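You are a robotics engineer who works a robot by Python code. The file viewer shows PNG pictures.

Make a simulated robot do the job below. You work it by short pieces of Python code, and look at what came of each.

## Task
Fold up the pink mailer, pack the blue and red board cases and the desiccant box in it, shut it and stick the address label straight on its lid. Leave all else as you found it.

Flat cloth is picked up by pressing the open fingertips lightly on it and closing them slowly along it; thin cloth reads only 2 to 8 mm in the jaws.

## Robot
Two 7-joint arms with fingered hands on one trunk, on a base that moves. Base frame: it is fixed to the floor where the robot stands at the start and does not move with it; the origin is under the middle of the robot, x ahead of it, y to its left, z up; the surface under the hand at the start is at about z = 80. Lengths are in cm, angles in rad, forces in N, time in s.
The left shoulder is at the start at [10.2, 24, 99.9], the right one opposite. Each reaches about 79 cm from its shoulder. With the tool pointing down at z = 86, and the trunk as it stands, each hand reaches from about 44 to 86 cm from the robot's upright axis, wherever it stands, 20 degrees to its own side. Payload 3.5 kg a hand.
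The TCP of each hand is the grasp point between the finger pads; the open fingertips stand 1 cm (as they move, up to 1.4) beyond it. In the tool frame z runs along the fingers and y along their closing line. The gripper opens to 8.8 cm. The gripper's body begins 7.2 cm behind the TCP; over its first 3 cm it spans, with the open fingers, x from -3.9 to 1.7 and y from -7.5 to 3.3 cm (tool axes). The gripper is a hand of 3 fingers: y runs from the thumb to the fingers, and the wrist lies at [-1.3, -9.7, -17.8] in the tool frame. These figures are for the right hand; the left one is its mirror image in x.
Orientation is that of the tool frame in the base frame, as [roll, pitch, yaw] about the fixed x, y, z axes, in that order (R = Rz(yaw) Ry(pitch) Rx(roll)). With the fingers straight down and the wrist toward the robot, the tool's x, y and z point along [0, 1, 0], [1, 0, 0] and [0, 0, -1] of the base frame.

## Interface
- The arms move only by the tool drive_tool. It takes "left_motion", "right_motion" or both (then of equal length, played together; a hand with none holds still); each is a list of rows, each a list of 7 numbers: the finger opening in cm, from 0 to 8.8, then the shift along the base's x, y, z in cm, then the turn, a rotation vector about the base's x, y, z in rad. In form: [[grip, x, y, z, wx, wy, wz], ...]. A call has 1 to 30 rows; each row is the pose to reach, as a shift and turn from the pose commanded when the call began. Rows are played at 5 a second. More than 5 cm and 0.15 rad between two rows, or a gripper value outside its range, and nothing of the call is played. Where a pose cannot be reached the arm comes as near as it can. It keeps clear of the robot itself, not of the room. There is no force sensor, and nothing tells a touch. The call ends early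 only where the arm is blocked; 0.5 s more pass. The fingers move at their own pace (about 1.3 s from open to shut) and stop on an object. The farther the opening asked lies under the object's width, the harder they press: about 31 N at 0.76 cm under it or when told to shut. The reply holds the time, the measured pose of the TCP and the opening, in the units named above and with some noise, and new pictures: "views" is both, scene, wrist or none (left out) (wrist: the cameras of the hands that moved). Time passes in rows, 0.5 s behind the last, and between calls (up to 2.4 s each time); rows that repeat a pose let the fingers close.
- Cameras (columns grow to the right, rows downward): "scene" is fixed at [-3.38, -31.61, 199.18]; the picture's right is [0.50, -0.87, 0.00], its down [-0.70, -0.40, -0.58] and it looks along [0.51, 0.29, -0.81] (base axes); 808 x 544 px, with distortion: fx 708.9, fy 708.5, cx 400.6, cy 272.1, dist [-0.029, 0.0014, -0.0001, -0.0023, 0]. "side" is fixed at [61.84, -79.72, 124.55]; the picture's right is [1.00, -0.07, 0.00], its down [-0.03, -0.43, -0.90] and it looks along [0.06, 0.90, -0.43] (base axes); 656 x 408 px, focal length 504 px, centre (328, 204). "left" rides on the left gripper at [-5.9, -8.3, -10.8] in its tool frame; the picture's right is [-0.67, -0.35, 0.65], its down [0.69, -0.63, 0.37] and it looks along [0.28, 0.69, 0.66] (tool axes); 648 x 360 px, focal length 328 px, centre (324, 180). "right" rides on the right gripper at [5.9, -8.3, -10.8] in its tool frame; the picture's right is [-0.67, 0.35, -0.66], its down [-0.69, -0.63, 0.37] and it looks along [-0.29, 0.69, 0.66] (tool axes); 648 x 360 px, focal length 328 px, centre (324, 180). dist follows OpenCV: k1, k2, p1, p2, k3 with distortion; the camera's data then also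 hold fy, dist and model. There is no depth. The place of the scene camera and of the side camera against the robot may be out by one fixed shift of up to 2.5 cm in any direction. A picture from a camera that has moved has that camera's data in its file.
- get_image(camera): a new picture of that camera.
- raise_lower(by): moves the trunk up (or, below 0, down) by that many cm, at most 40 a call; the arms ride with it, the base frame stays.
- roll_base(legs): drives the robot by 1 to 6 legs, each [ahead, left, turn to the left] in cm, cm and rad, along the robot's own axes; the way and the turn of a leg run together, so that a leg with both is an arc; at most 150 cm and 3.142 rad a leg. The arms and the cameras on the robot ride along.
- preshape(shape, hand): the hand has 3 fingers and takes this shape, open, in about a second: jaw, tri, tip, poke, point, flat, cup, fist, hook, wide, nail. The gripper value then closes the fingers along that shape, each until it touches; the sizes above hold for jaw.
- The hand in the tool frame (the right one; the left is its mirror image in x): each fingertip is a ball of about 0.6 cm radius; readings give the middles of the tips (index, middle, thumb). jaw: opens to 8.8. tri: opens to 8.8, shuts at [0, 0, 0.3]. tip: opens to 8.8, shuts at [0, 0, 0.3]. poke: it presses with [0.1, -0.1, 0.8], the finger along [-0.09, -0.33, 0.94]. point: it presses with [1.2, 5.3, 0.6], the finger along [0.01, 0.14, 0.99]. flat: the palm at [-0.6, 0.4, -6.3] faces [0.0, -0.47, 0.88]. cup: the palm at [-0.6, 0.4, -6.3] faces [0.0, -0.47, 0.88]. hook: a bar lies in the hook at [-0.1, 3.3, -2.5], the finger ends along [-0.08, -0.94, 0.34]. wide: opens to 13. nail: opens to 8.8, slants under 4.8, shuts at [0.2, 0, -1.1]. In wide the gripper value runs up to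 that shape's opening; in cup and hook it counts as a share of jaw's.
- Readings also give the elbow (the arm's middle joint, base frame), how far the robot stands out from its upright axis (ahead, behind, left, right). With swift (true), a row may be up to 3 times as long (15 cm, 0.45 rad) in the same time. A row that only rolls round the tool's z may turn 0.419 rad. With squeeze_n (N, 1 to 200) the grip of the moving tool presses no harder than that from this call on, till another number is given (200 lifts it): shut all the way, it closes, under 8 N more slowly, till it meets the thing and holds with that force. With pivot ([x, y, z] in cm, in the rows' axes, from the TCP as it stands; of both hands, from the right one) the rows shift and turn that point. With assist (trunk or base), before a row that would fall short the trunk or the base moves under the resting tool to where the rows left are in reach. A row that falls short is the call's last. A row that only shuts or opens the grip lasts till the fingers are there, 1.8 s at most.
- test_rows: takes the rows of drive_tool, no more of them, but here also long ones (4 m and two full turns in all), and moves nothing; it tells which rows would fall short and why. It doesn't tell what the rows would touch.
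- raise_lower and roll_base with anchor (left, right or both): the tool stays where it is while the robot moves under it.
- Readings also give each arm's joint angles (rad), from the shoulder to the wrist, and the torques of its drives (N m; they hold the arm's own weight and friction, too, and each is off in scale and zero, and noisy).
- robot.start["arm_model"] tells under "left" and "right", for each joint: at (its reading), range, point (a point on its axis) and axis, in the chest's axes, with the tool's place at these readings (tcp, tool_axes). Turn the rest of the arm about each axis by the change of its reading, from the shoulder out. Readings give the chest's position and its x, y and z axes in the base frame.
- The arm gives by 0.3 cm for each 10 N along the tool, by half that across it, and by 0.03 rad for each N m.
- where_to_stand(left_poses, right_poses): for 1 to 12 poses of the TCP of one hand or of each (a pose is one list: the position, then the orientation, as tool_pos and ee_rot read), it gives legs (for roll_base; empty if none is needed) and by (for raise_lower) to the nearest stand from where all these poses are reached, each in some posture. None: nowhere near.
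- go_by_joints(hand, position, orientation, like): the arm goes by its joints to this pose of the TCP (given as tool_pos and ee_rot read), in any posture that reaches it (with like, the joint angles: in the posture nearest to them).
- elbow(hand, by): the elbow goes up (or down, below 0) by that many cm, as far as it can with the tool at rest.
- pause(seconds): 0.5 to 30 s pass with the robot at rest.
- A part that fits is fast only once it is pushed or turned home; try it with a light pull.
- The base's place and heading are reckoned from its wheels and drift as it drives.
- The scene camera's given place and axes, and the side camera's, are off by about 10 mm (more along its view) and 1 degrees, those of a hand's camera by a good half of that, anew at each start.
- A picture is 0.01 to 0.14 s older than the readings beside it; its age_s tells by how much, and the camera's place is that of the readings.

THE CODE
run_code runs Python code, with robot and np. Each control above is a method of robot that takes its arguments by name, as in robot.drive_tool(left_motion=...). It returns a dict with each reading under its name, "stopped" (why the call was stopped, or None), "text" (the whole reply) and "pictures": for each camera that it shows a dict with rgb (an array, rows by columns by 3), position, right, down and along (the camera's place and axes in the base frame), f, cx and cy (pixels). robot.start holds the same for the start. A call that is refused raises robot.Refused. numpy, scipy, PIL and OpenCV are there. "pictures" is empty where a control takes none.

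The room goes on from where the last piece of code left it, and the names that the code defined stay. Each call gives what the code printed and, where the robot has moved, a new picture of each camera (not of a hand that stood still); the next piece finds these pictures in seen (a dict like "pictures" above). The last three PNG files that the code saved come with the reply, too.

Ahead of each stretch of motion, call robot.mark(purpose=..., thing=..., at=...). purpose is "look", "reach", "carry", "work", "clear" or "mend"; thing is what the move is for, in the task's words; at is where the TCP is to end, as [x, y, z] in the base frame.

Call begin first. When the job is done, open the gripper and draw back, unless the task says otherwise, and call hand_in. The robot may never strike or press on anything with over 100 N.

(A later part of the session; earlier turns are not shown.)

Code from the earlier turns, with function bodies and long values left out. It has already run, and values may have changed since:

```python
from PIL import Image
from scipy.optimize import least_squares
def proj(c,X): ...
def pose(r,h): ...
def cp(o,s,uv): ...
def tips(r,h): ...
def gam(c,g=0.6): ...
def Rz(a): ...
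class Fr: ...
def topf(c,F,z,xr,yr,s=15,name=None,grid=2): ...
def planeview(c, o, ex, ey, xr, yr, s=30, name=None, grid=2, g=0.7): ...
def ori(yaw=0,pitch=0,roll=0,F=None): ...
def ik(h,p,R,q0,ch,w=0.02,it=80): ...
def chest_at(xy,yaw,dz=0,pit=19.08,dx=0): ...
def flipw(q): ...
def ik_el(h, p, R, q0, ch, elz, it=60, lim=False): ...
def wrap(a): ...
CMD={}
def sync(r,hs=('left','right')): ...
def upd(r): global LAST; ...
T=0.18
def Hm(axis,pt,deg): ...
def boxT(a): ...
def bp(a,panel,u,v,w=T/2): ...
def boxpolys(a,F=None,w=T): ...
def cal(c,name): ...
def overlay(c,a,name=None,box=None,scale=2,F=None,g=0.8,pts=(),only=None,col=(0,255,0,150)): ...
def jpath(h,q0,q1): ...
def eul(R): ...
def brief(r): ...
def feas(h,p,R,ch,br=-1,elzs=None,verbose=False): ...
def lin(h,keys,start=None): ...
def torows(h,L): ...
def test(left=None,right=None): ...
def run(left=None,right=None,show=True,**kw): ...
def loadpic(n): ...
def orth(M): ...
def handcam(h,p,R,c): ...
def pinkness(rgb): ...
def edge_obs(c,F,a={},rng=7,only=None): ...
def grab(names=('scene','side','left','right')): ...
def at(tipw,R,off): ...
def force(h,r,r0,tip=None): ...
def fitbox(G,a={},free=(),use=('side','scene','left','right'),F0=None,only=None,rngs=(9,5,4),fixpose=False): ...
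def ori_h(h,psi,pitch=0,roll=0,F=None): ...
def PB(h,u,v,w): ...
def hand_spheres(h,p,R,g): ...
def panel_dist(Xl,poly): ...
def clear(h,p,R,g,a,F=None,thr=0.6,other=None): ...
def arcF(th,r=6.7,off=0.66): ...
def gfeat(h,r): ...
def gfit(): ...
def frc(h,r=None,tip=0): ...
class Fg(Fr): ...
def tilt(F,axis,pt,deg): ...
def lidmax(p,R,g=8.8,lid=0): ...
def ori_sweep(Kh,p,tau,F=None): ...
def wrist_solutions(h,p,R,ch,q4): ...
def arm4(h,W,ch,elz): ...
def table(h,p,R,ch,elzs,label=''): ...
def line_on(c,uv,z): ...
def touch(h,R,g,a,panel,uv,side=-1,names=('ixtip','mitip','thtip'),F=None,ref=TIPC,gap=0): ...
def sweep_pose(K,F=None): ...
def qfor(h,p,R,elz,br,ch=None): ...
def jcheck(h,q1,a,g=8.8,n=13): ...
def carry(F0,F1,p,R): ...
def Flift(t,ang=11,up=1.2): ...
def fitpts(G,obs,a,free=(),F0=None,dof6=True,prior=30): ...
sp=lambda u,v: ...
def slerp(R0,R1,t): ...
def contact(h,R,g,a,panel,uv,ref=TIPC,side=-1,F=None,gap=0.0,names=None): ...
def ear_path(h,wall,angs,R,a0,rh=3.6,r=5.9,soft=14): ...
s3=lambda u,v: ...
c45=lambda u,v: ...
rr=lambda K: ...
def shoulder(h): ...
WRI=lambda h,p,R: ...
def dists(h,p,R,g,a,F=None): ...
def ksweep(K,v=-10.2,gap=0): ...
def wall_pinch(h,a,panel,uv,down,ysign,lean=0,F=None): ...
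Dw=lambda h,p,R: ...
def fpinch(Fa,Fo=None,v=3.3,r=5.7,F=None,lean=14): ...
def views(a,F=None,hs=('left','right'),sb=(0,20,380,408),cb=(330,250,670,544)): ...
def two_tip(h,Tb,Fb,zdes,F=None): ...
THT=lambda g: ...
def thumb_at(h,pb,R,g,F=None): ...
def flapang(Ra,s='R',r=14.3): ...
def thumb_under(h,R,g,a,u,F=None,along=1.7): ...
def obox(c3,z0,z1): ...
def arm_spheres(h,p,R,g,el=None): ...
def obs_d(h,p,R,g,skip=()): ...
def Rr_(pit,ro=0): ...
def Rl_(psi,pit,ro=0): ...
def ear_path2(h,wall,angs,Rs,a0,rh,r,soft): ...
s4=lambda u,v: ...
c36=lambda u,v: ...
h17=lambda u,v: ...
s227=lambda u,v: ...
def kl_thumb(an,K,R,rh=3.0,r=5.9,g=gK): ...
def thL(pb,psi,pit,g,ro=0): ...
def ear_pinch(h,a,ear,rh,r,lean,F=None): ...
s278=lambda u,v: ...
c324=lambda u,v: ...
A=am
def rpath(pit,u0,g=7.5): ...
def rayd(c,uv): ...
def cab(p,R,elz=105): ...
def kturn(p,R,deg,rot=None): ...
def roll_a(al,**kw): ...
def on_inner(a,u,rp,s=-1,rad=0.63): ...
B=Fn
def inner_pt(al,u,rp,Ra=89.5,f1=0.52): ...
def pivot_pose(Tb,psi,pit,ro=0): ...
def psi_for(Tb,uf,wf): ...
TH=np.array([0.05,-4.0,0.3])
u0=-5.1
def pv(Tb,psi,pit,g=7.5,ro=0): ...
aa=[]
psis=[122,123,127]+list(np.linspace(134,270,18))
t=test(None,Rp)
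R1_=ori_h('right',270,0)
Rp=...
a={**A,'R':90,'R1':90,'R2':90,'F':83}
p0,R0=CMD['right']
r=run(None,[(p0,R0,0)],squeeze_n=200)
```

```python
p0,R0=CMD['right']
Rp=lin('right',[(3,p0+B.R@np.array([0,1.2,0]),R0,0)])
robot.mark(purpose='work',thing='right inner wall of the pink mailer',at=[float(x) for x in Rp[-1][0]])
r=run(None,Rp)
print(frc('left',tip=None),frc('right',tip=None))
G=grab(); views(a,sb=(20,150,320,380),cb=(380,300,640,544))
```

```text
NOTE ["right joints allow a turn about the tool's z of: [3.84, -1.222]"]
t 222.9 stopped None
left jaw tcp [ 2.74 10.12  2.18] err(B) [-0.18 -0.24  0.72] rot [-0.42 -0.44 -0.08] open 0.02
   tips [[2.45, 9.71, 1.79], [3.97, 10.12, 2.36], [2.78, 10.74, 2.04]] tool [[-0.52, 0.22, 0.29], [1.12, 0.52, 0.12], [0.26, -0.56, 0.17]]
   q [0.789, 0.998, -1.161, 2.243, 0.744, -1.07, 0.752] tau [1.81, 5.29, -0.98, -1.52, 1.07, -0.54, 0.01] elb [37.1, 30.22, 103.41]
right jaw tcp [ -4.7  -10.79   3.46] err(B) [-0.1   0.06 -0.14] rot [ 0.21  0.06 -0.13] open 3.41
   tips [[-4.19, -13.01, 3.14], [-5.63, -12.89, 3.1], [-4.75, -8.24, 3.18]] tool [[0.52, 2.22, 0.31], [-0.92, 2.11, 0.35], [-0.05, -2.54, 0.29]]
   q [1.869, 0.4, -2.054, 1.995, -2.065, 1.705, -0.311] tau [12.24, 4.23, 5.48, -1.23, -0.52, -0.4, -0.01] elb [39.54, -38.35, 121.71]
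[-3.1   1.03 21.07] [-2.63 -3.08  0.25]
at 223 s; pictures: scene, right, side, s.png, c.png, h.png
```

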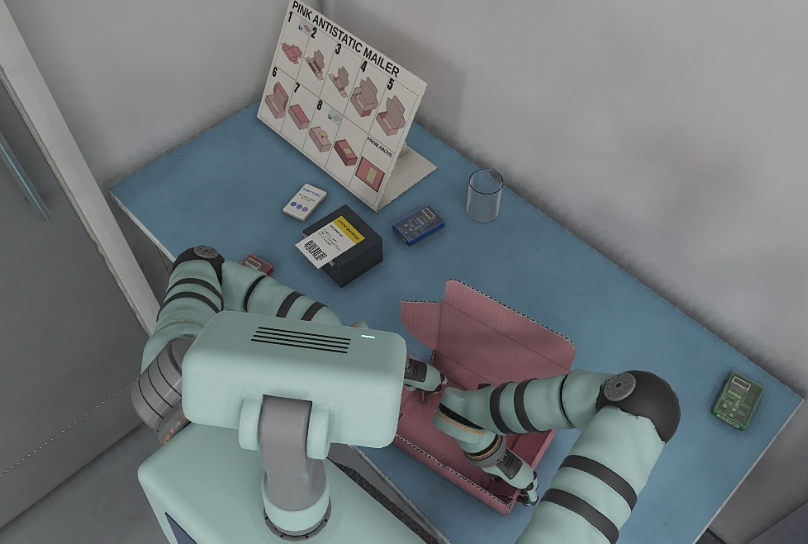

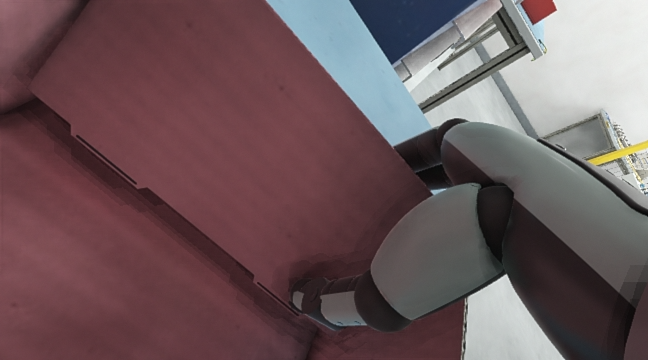

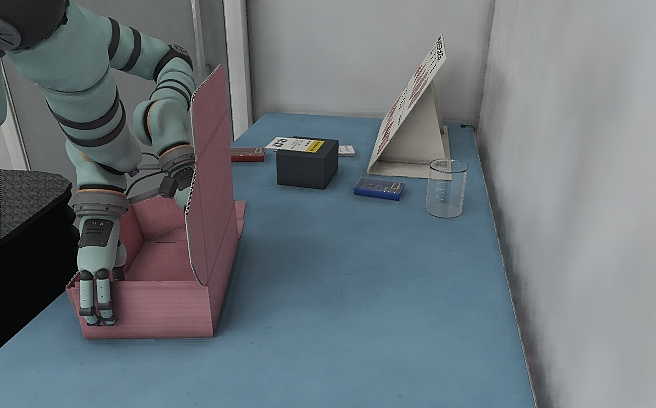

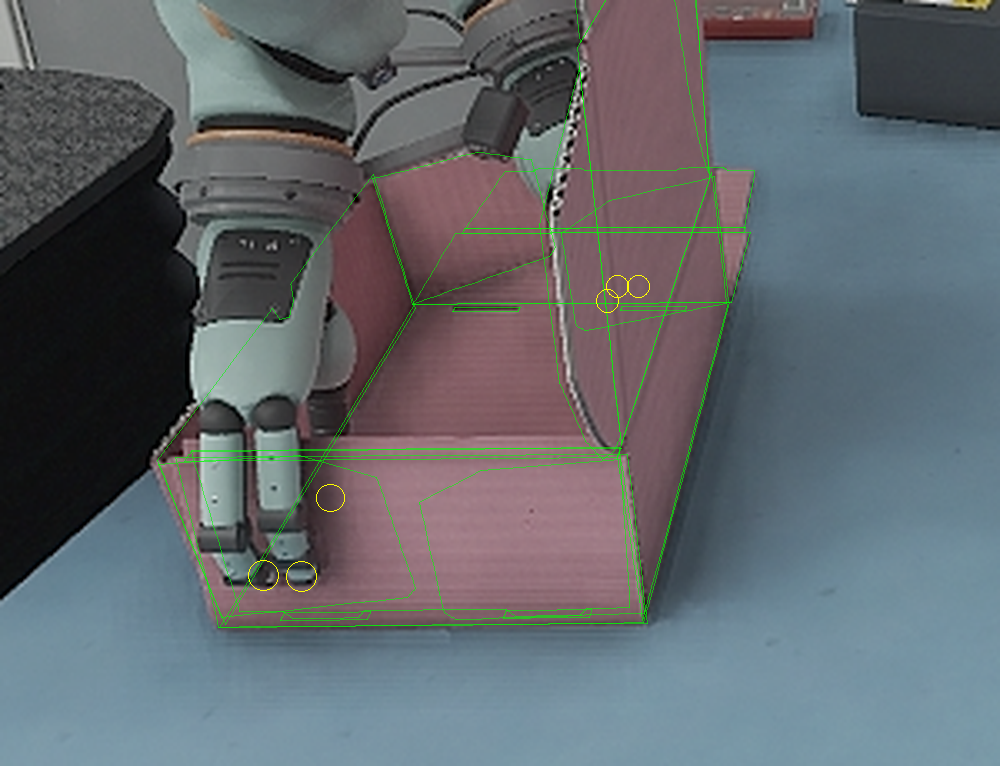

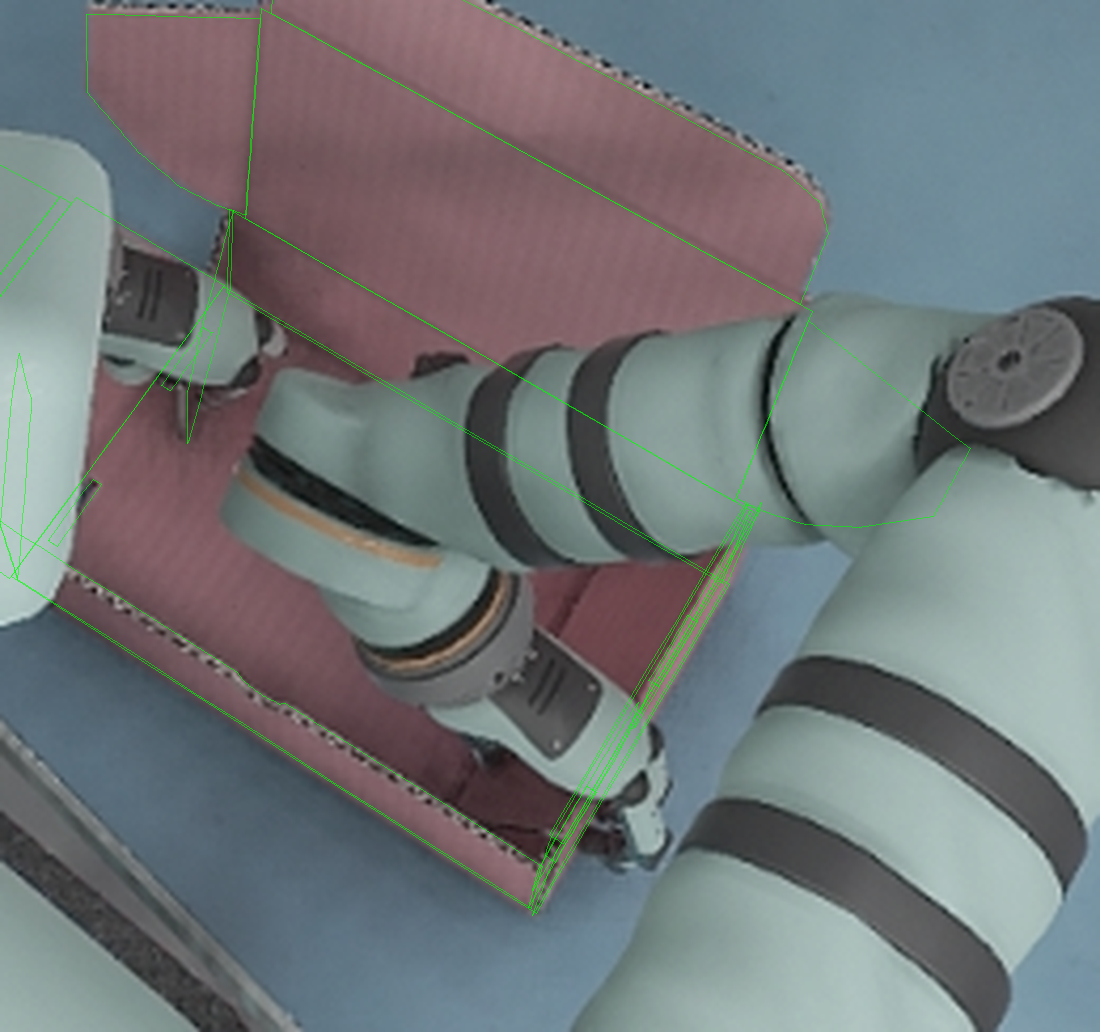

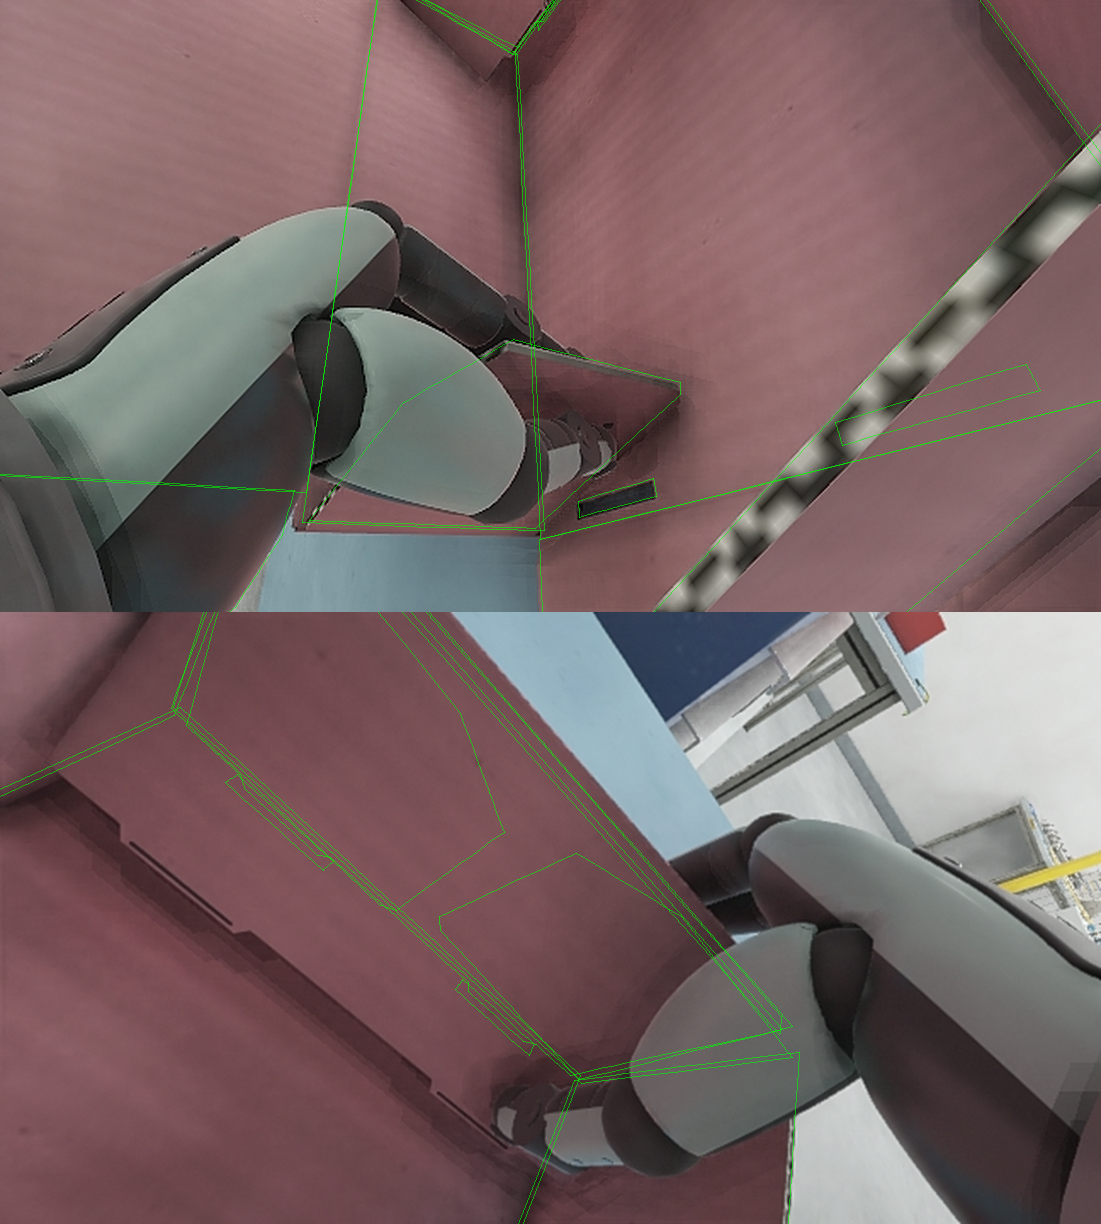

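```python
Rp=lin('right',[(8,B.w([-4.6,-11.75,3.45]),R0,0)])
r=run(None,Rp)
print(frc('left',tip=None),frc('right',tip=None))
G=grab(); views(a,sb=(20,150,320,380),cb=(380,300,640,544))
```

```text
NOTE ["right joints allow a turn about the tool's z of: [3.84, -1.222]"]
t 225.1 stopped None
left jaw tcp [ 2.81 10.28  2.15] err(B) [-0.12 -0.08  0.69] rot [-0.26 -0.24 -0.08] open 0.02
   tips [[2.51, 9.88, 1.76], [4.03, 10.29, 2.32], [2.84, 10.91, 2.01]] tool [[-0.52, 0.22, 0.29], [1.12, 0.52, 0.12], [0.26, -0.56, 0.17]]
   q [0.789, 0.998, -1.161, 2.244, 0.744, -1.07, 0.754] tau [1.54, 6.09, -0.85, -1.79, 0.8, -0.89, -0.01] elb [37.1, 30.22, 103.41]
right jaw tcp [ -4.42 -11.48   3.34] err(B) [ 0.18  0.27 -0.11] rot [0.21 0.17 0.09] open 1.96
   tips [[-4.18, -12.8, 3.09], [-5.33, -12.81, 2.98], [-4.52, -9.08, 3.16]] tool [[0.24, 1.32, 0.25], [-0.91, 1.33, 0.36], [-0.09, -2.4, 0.19]]
   q [1.868, 0.422, -2.07, 2.011, -2.08, 1.691, -0.309] tau [11.15, 5.23, 3.47, -0.3, 0.25, 0.62, 0.01] elb [39.37, -38.75, 121.94]
[-4.1  -0.49 20.7 ] [-0.09  2.46 -0.77]
at 225 s; pictures: scene, right, side, s.png, c.png, h.png
```

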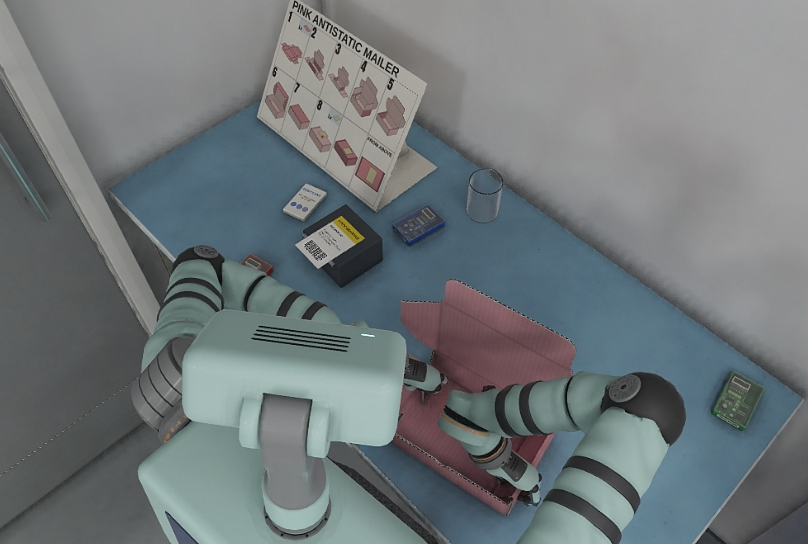

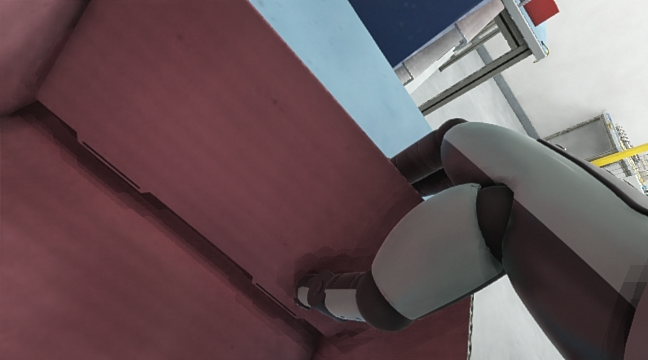

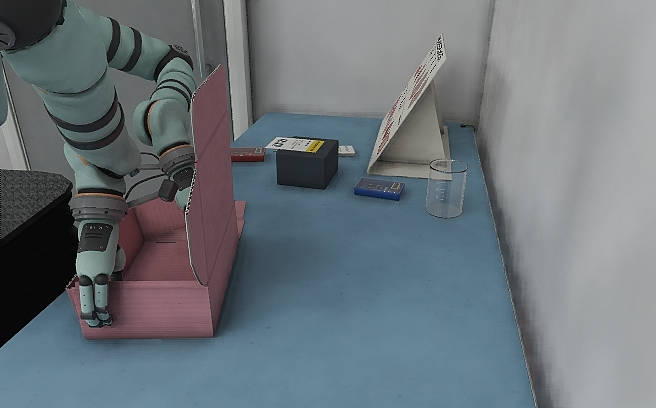

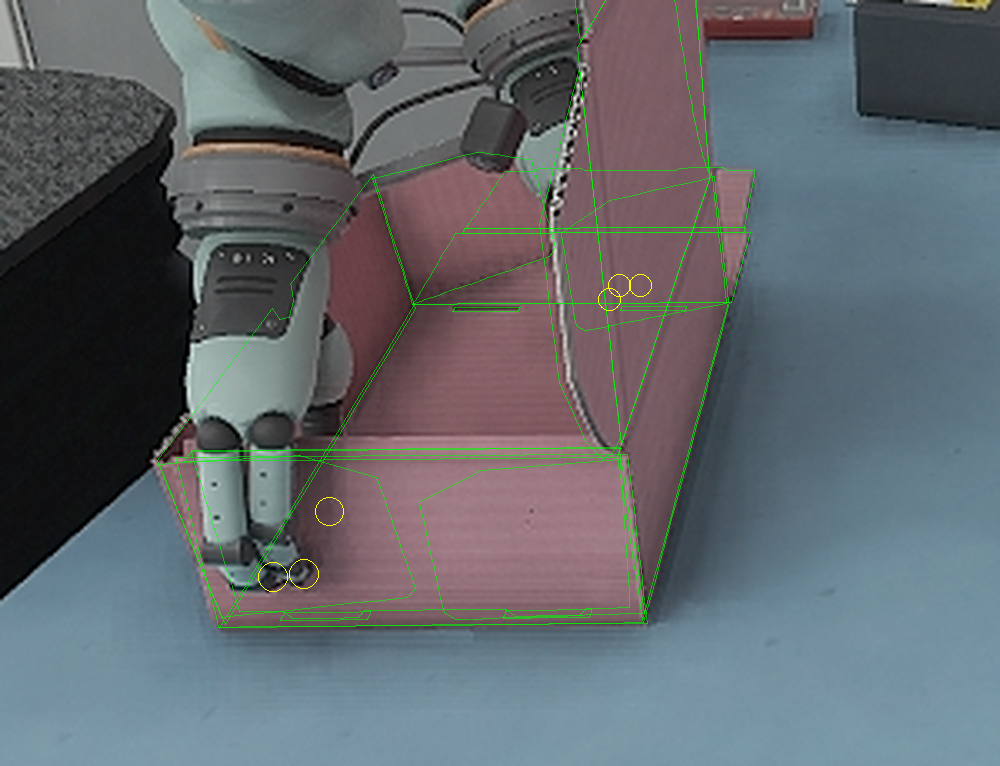

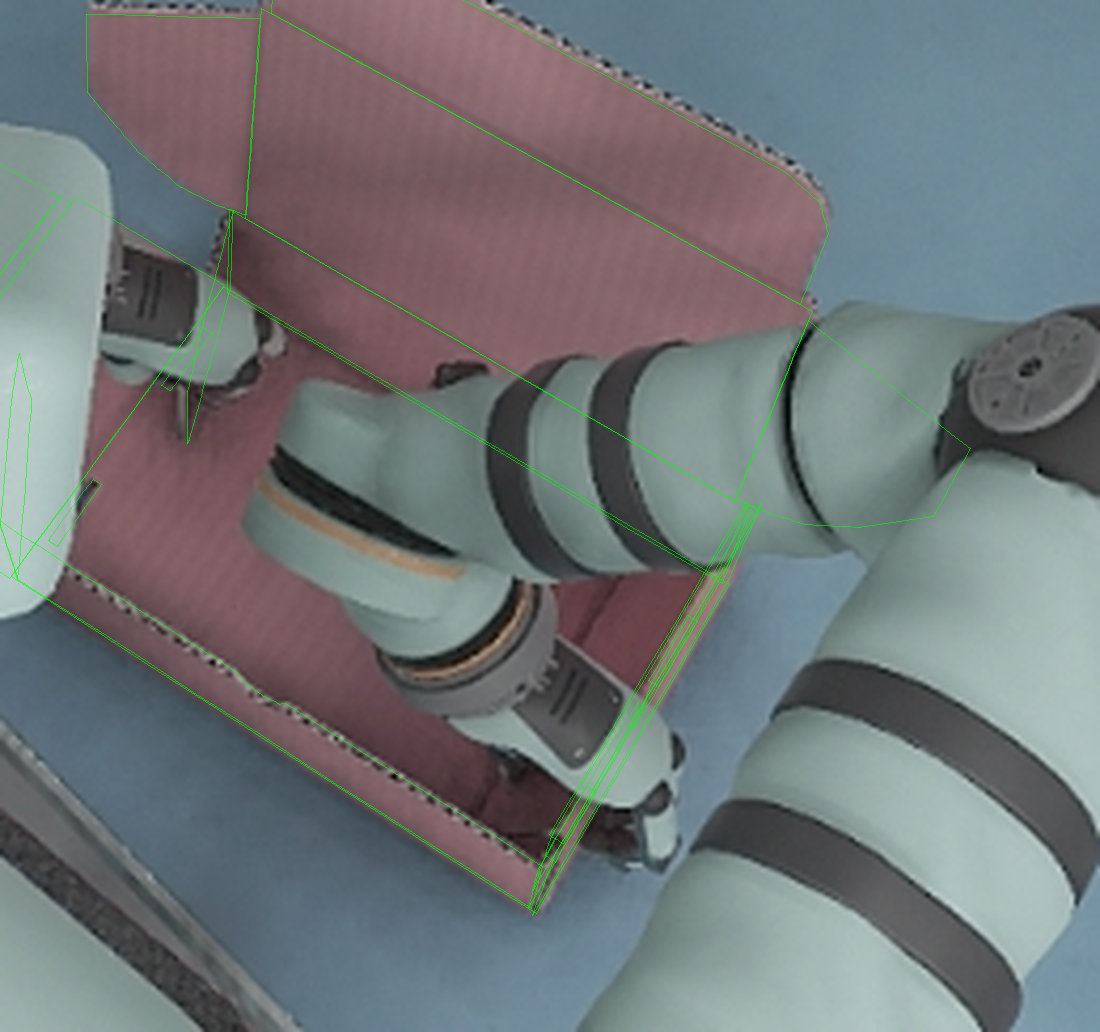

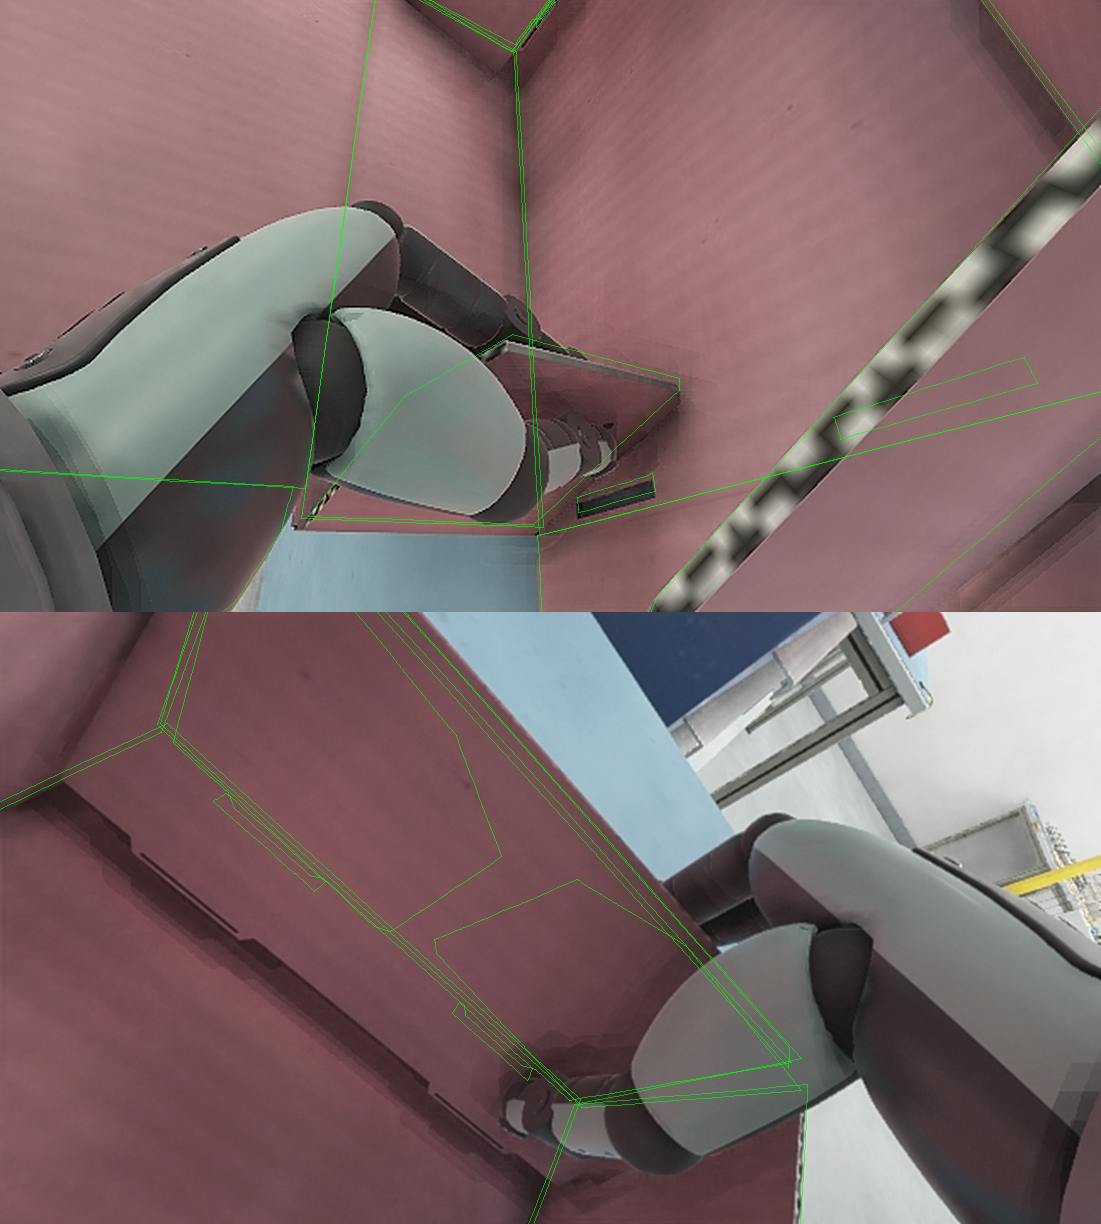

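```python
def zoom(c,box,s,name,gamma=1.0):
    im=Image.fromarray((255*(c['rgb']/255.)**gamma).astype(np.uint8)).crop(box); im=im.resize((im.width*s,im.height*s),Image.BICUBIC); im.save(name); return im
def avg(cam,n=6):
    c=grab((cam,))[cam]; c['rgb']=np.mean([c['rgb']]+[robot.get_image(camera=cam)['pictures'][cam]['rgb'] for _ in range(n-1)],0).astype(np.uint8); return c
G={k:avg(k) for k in('side','scene','right','left')}
zoom(G['side'],(55,255,135,315),13,'s.png'); zoom(G['right'],(0,0,480,360),3,'h.png',0.6); zoom(G['scene'],(460,460,550,530),12,'c.png',0.8)
print(brief(robot.get_image(camera='right')) if False else '')
```

```text
at 225 s; pictures: s.png, h.png, c.png
```

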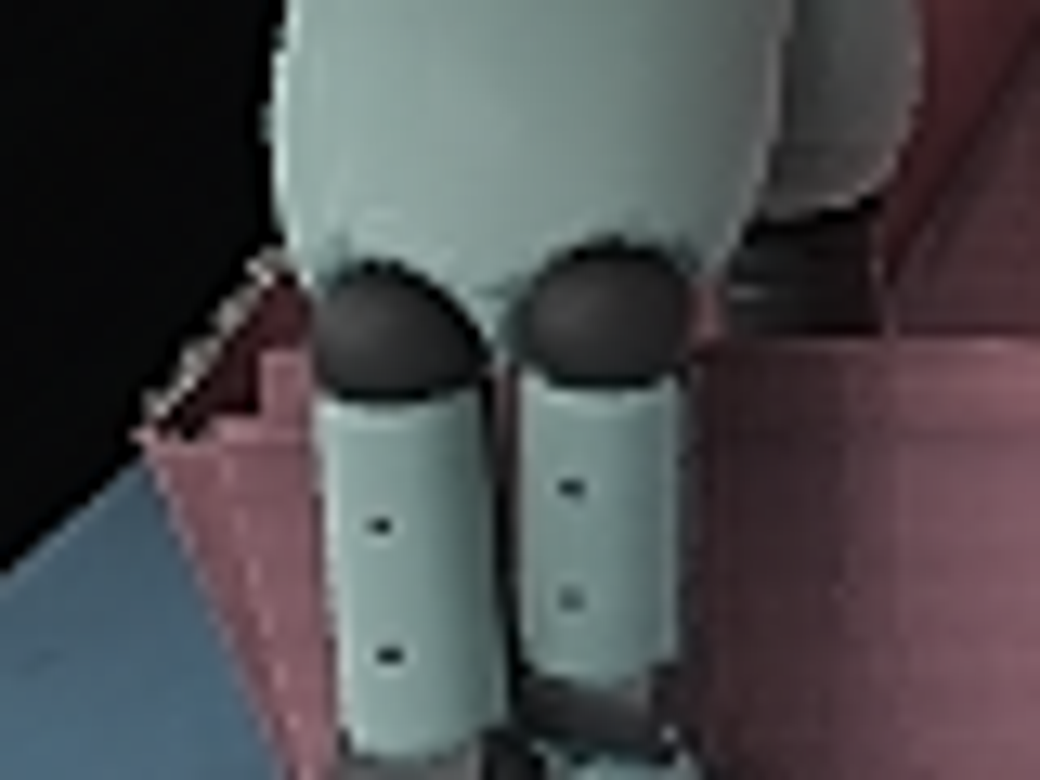

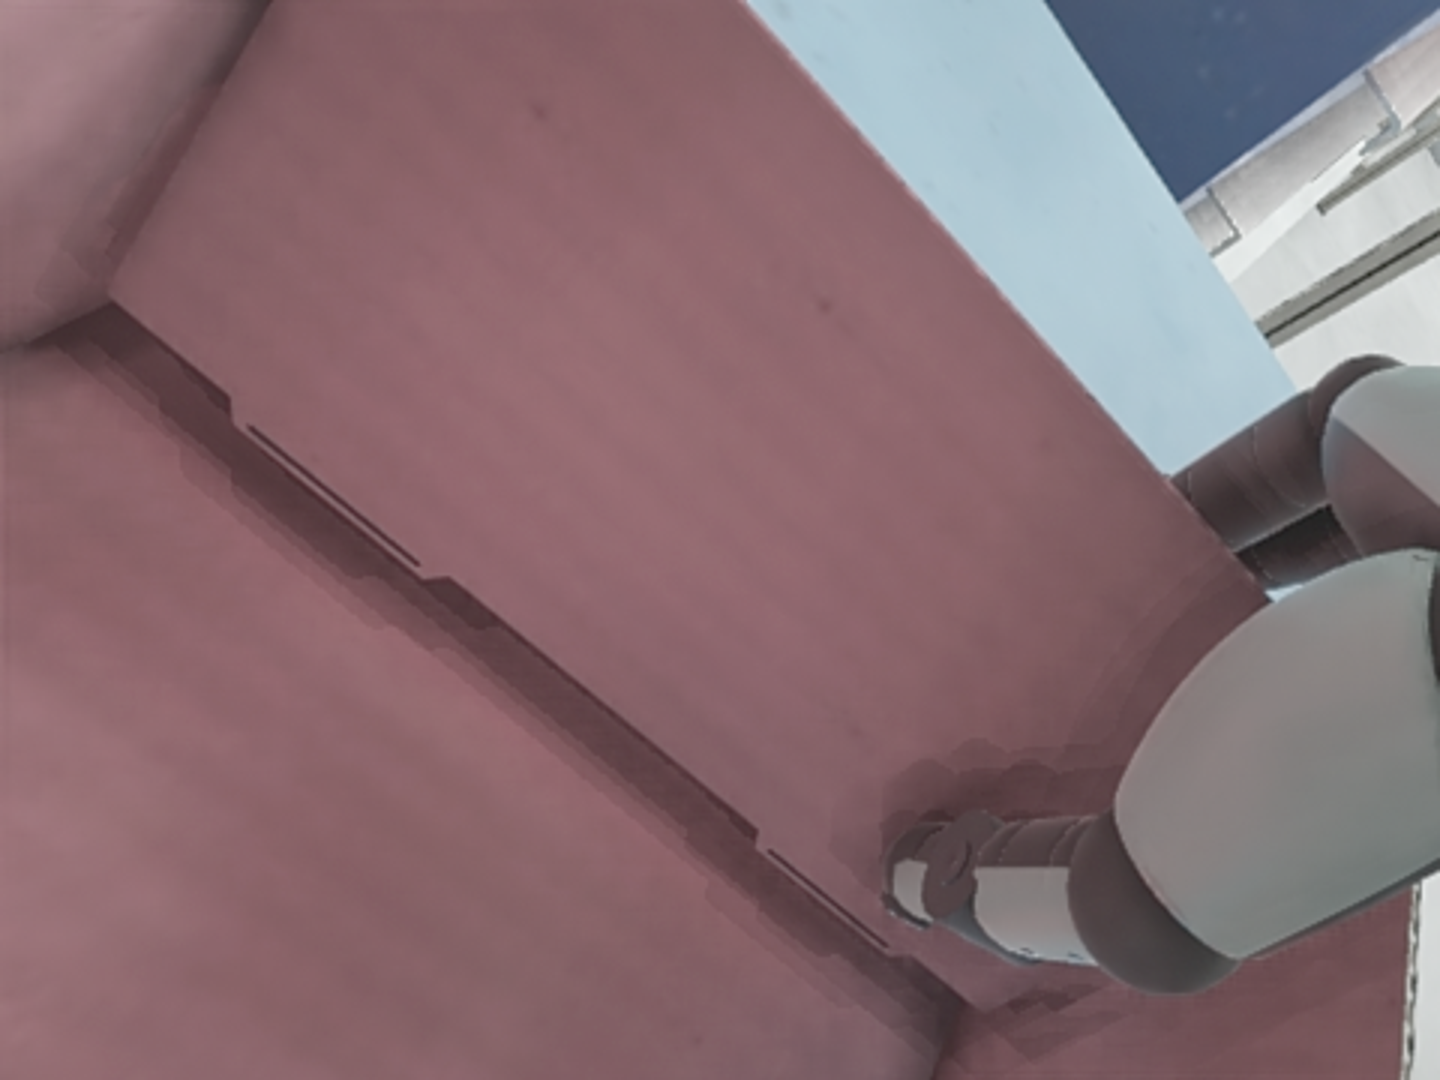

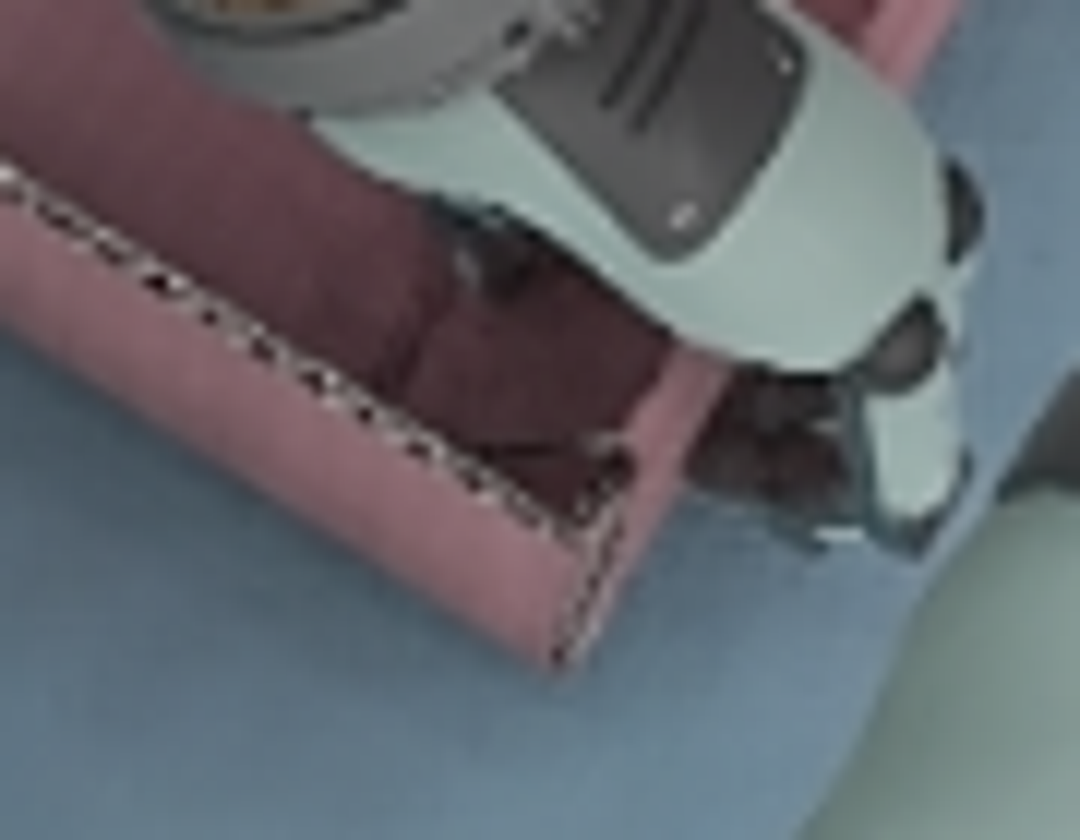

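```python
pts_=[((7.45,-28.2),(112,298)),((5.8,-28.2),(230,400)),((5.5,-28.55),(232,420)),((3,-28.55),(426,580)),((2.7,-28.2),(450,575)),((-2.7,-28.2),(757,830)),((-3,-28.55),(757,848)),((-7.45,-28.2),(985,1008))]
def res(x):
    a={**A,'R':x[0],'R1':x[1],'R2':x[2]}; out=[]
    for uv,px in pts_: out+=list((proj(G['right'],B.w(bp(a,'R2',*uv,0)+[x[3],0,0]))-np.array(px)/3)/2)
    for px in ((745,0),(1270,600)):
        # silhouette of the top: nearest of the round edge
        P_=[proj(G['right'],B.w(bp(a,'R1',u,-20.75,T/2))) for u in(6,-3)]; d=P_[1]-P_[0]; n=np.array([d[1],-d[0]])/np.linalg.norm(d)
        dist=np.linalg.norm(B.w(bp(a,'R1',1,-20.75,T/2))-G['right']['position'])
        out.append(((np.array(px)/3-P_[0])@n-0.15*328/dist)/2)
    out.append((x[0]-90)/1.0); out.append(x[3]/0.3)
    return np.array(out)
s=least_squares(res,[90,40,120,0]); print(s.x,s.fun.round(1))
a={**A,'R':s.x[0],'R1':s.x[1],'R2':s.x[2],'F':82.5}
print('tab',bp(a,'R2',4,-28.55),'hinge',bp(a,'R2',0,-20.75),'thumb',clear('right',*pose(LAST,'right'),3.0,a))
for R1x in(20,45,70,90):
    a2={**a,'R1':R1x,'R2':160-R1x}; print(R1x,proj(G['side'],B.w(bp(a2,'R1',-7.8,-20.75,T/2)+[0,0.09,0.12])),proj(G['side'],B.w(bp(a2,'R',-8.15,-20.15,0))))
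```

```text
[89.84 57.71 99.74  0.01] [-0.7 -1.3  0.9 -0.8  1.9  2.  -1.8 -1.3 -0.1 -0.4  0.4 -0.1  0.3  0.9 -0.5  0.9  0.5 -0.  -0.2  0. ]
tab [ 4.   -8.8   1.07] hinge [  0.   -11.82   8.26] thumb ['R2:thtip -0.45']
20 [ 74.95 281.68] [ 71.84 288.27]
45 [ 75.96 281.6 ] [ 71.84 288.27]
70 [ 76.83 282.44] [ 71.84 288.27]
90 [ 77.31 283.67] [ 71.84 288.27]
at 225 s; pictures: none, as the robot has not moved
```

```python
Rp=lin('right',[(5,B.w([-4.6,-11.65,2.4]),ori_h('right',270,3),0)])
robot.mark(purpose='work',thing='right inner wall of the pink mailer',at=[float(x) for x in Rp[-1][0]])
r=run(None,Rp)
print(frc('left',tip=None),frc('right',tip=None))
G=grab(); a={**A,'R':90,'R1':90,'R2':90,'F':83}; views(a,sb=(20,150,320,380),cb=(380,300,640,544))
```

```text
NOTE ["right joints allow a turn about the tool's z of: [3.84, -1.222]"]
t 226.3 stopped None
left jaw tcp [ 2.78 10.31  2.15] err(B) [-0.15 -0.05  0.69] rot [-0.24 -0.17 -0.18] open 0.02
   tips [[2.49, 9.91, 1.76], [4.01, 10.31, 2.32], [2.82, 10.93, 2.01]] tool [[-0.52, 0.22, 0.29], [1.12, 0.52, 0.12], [0.26, -0.56, 0.17]]
   q [0.789, 0.998, -1.162, 2.241, 0.742, -1.068, 0.75] tau [1.56, 4.95, -1.23, -1.53, 1.04, -0.66, 0.02] elb [37.1, 30.22, 103.41]
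right jaw tcp [ -4.48 -11.55   3.14] err(B) [0.12 0.1  0.74] rot [ 0.33 -0.17  0.15] open 1.96
   tips [[-4.06, -12.92, 3.02], [-5.36, -12.9, 2.94], [-4.46, -9.48, 2.89]] tool [[0.41, 1.36, 0.19], [-0.89, 1.33, 0.26], [0.02, -2.08, 0.15]]
   q [1.869, 0.375, -2.086, 1.972, -2.068, 1.723, -0.321] tau [5.05, 0.74, 3.14, 0.32, 0.35, -1.86, -0.25] elb [39.74, -37.13, 121.84]
[-3.44  0.96 21.78] [ 2.86 -3.03 19.69]
at 226 s; pictures: scene, side, s.png, c.png, h.png
```

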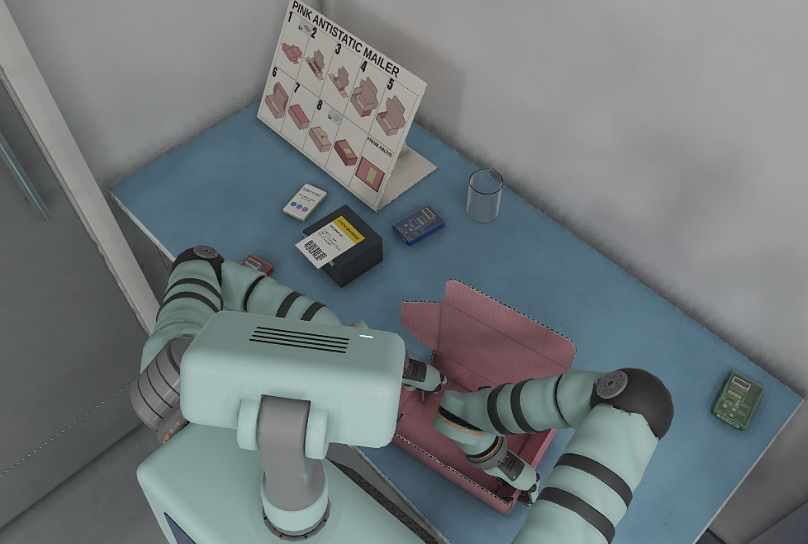

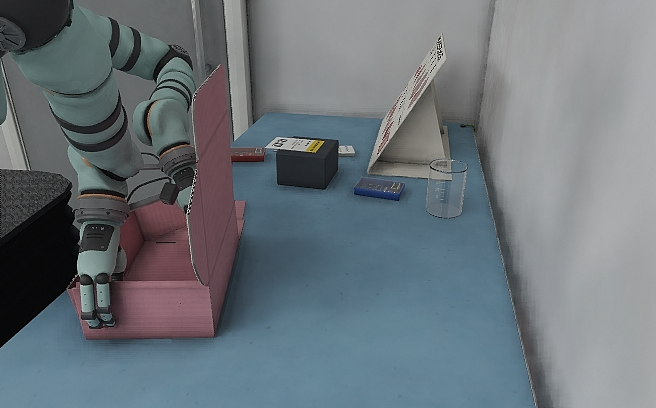

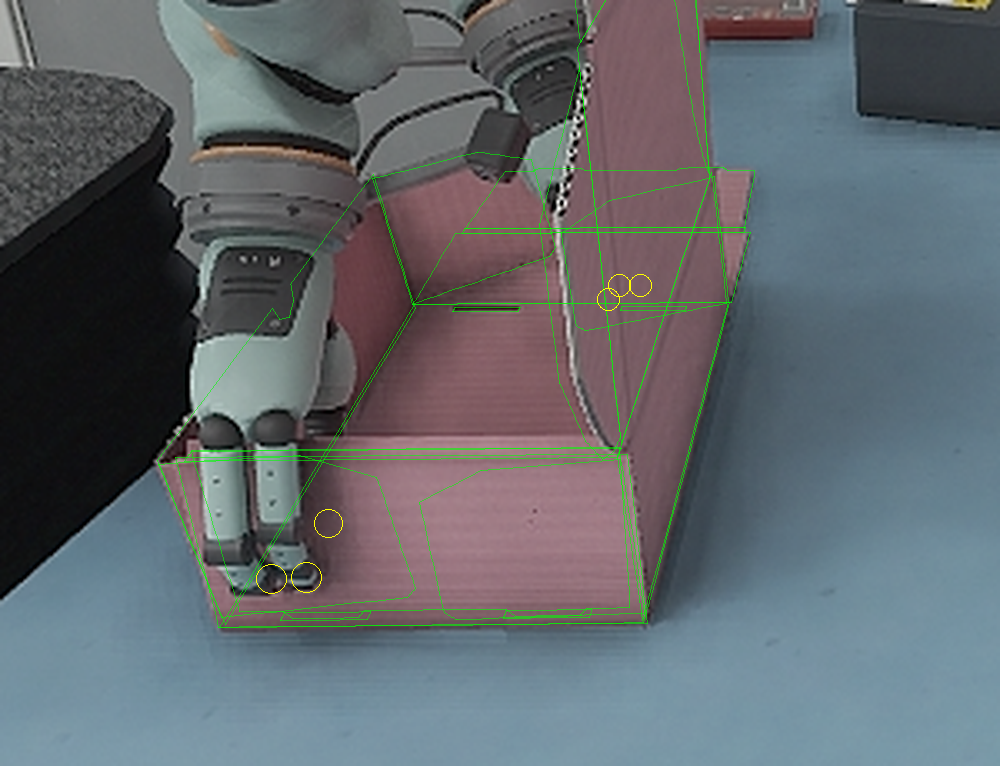

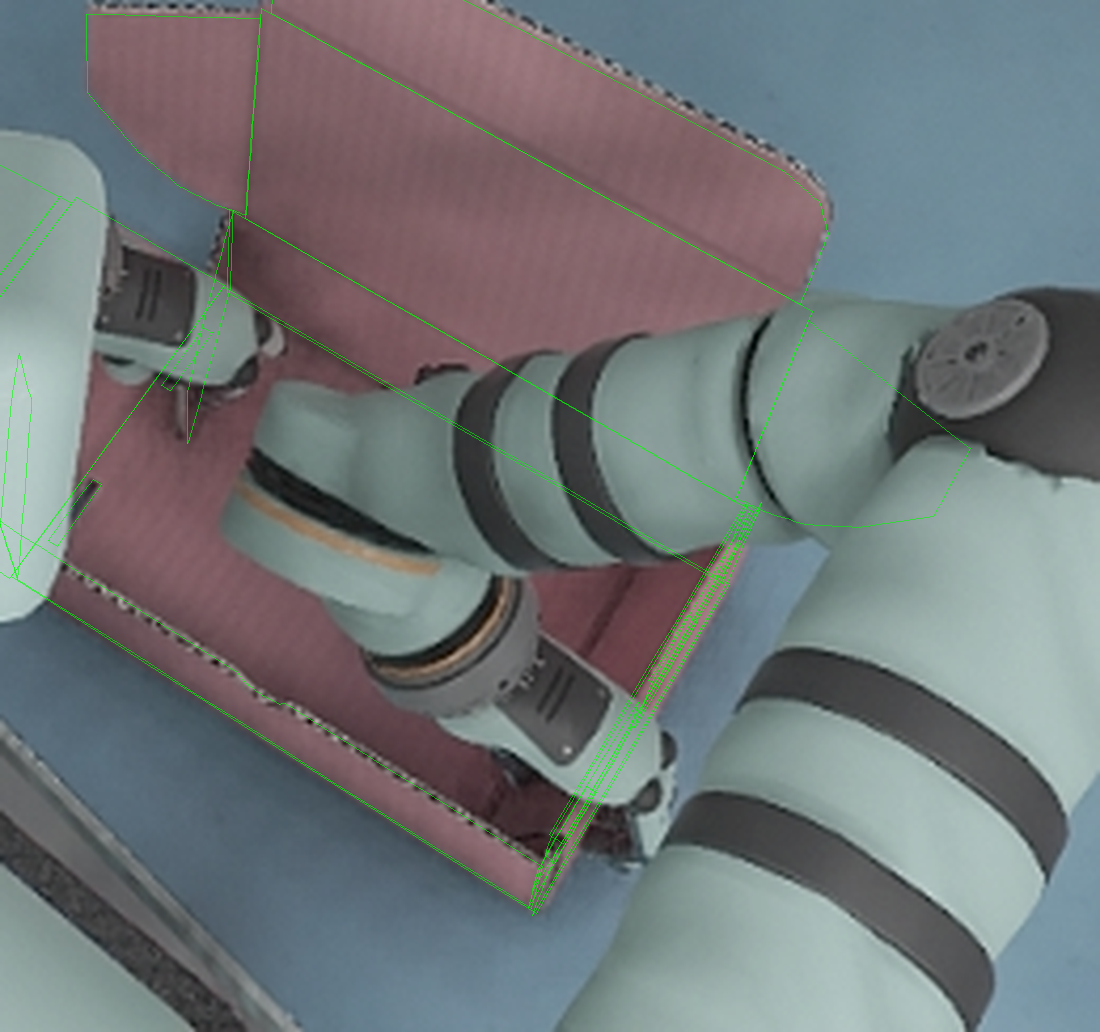

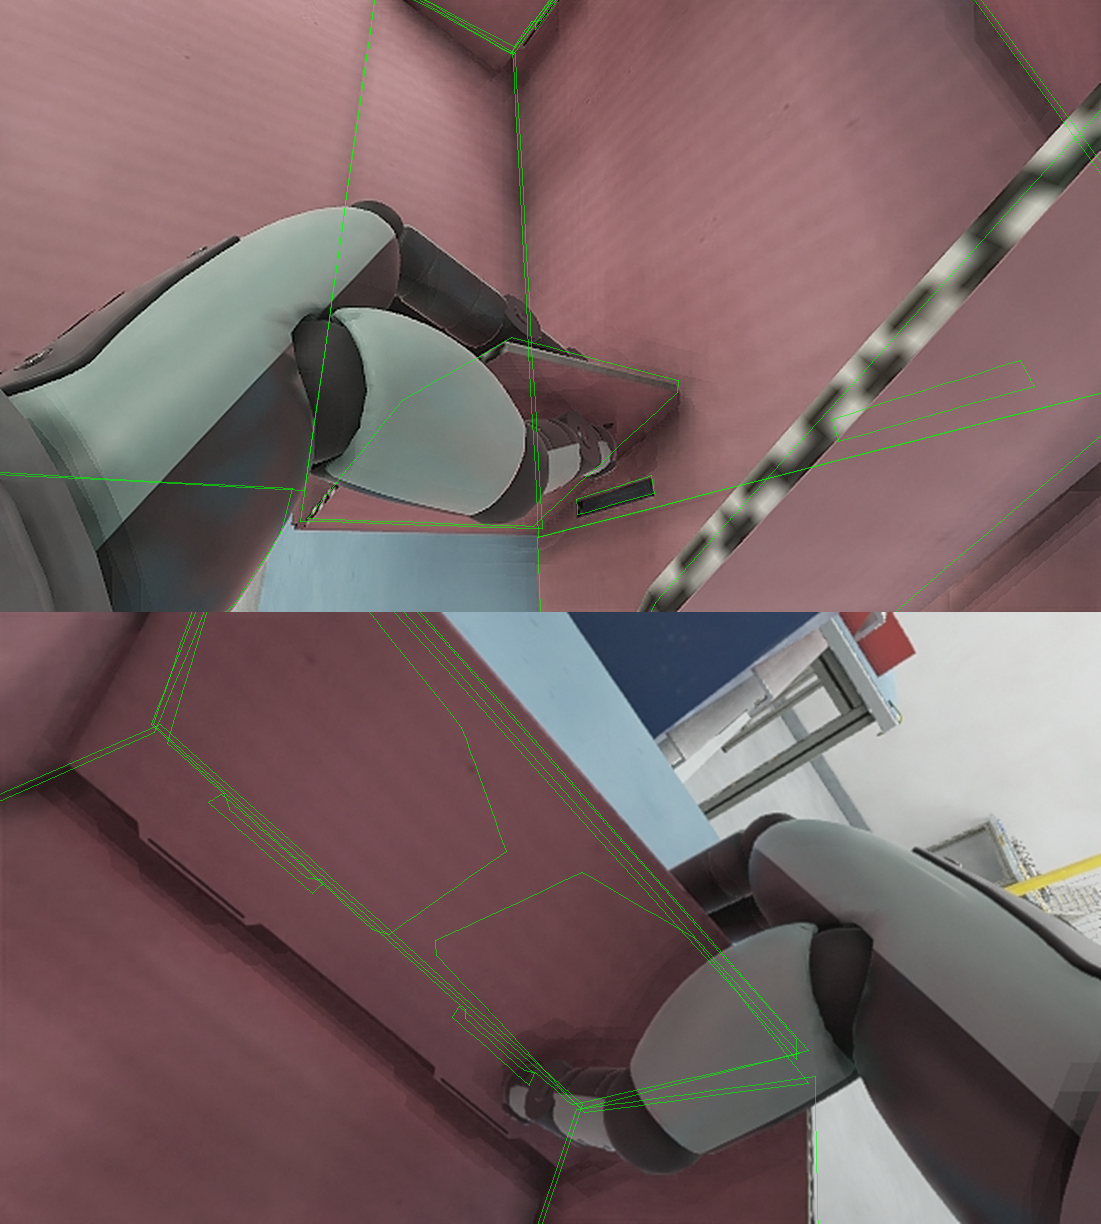

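```python
Rp=lin('right',[(2,B.w([-4.6,-11.1,2.9]),ori_h('right',270,2),2.6),(2,B.w([-4.6,-10.95,2.7]),None,2.6),(5,B.w([-4.6,-10.95,1.4]),None,2.6)])
robot.mark(purpose='work',thing='top of the right wall of the pink mailer',at=[float(x) for x in Rp[-1][0]])
r=run(None,Rp)
print(frc('left',tip=None),frc('right',tip=None))
G=grab(); views(a,sb=(20,150,320,380),cb=(380,300,640,544))
```

```text
NOTE ["right joints allow a turn about the tool's z of: [3.84, -1.222]"]
t 228.6 stopped None
left jaw tcp [ 2.78 10.32  2.15] err(B) [-0.15 -0.04  0.69] rot [-0.24 -0.17 -0.18] open 0.02
   tips [[2.48, 9.92, 1.76], [4.01, 10.32, 2.32], [2.82, 10.94, 2.01]] tool [[-0.52, 0.22, 0.29], [1.12, 0.52, 0.12], [0.26, -0.56, 0.17]]
   q [0.789, 1.0, -1.162, 2.241, 0.744, -1.066, 0.75] tau [2.39, 5.29, -0.9, -0.99, 1.08, -0.58, 0.04] elb [37.04, 30.09, 103.29]
right jaw tcp [ -4.62 -11.     1.89] err(B) [-0.02 -0.05  0.49] rot [-0.38 -0.29 -0.08] open 2.93
   tips [[-4.15, -12.94, 1.71], [-5.58, -12.99, 1.6], [-4.55, -9.1, 1.69]] tool [[0.47, 1.93, 0.26], [-0.96, 1.98, 0.37], [0.07, -1.91, 0.12]]
   q [1.843, 0.34, -2.091, 1.939, -2.077, 1.717, -0.305] tau [7.02, 0.59, 5.01, -0.67, -0.31, -2.26, -0.18] elb [39.83, -36.5, 120.49]
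[-2.15 -0.03 19.14] [ 0.19 -6.76 16.53]
at 229 s; pictures: scene, right, side, s.png, c.png, h.png
```

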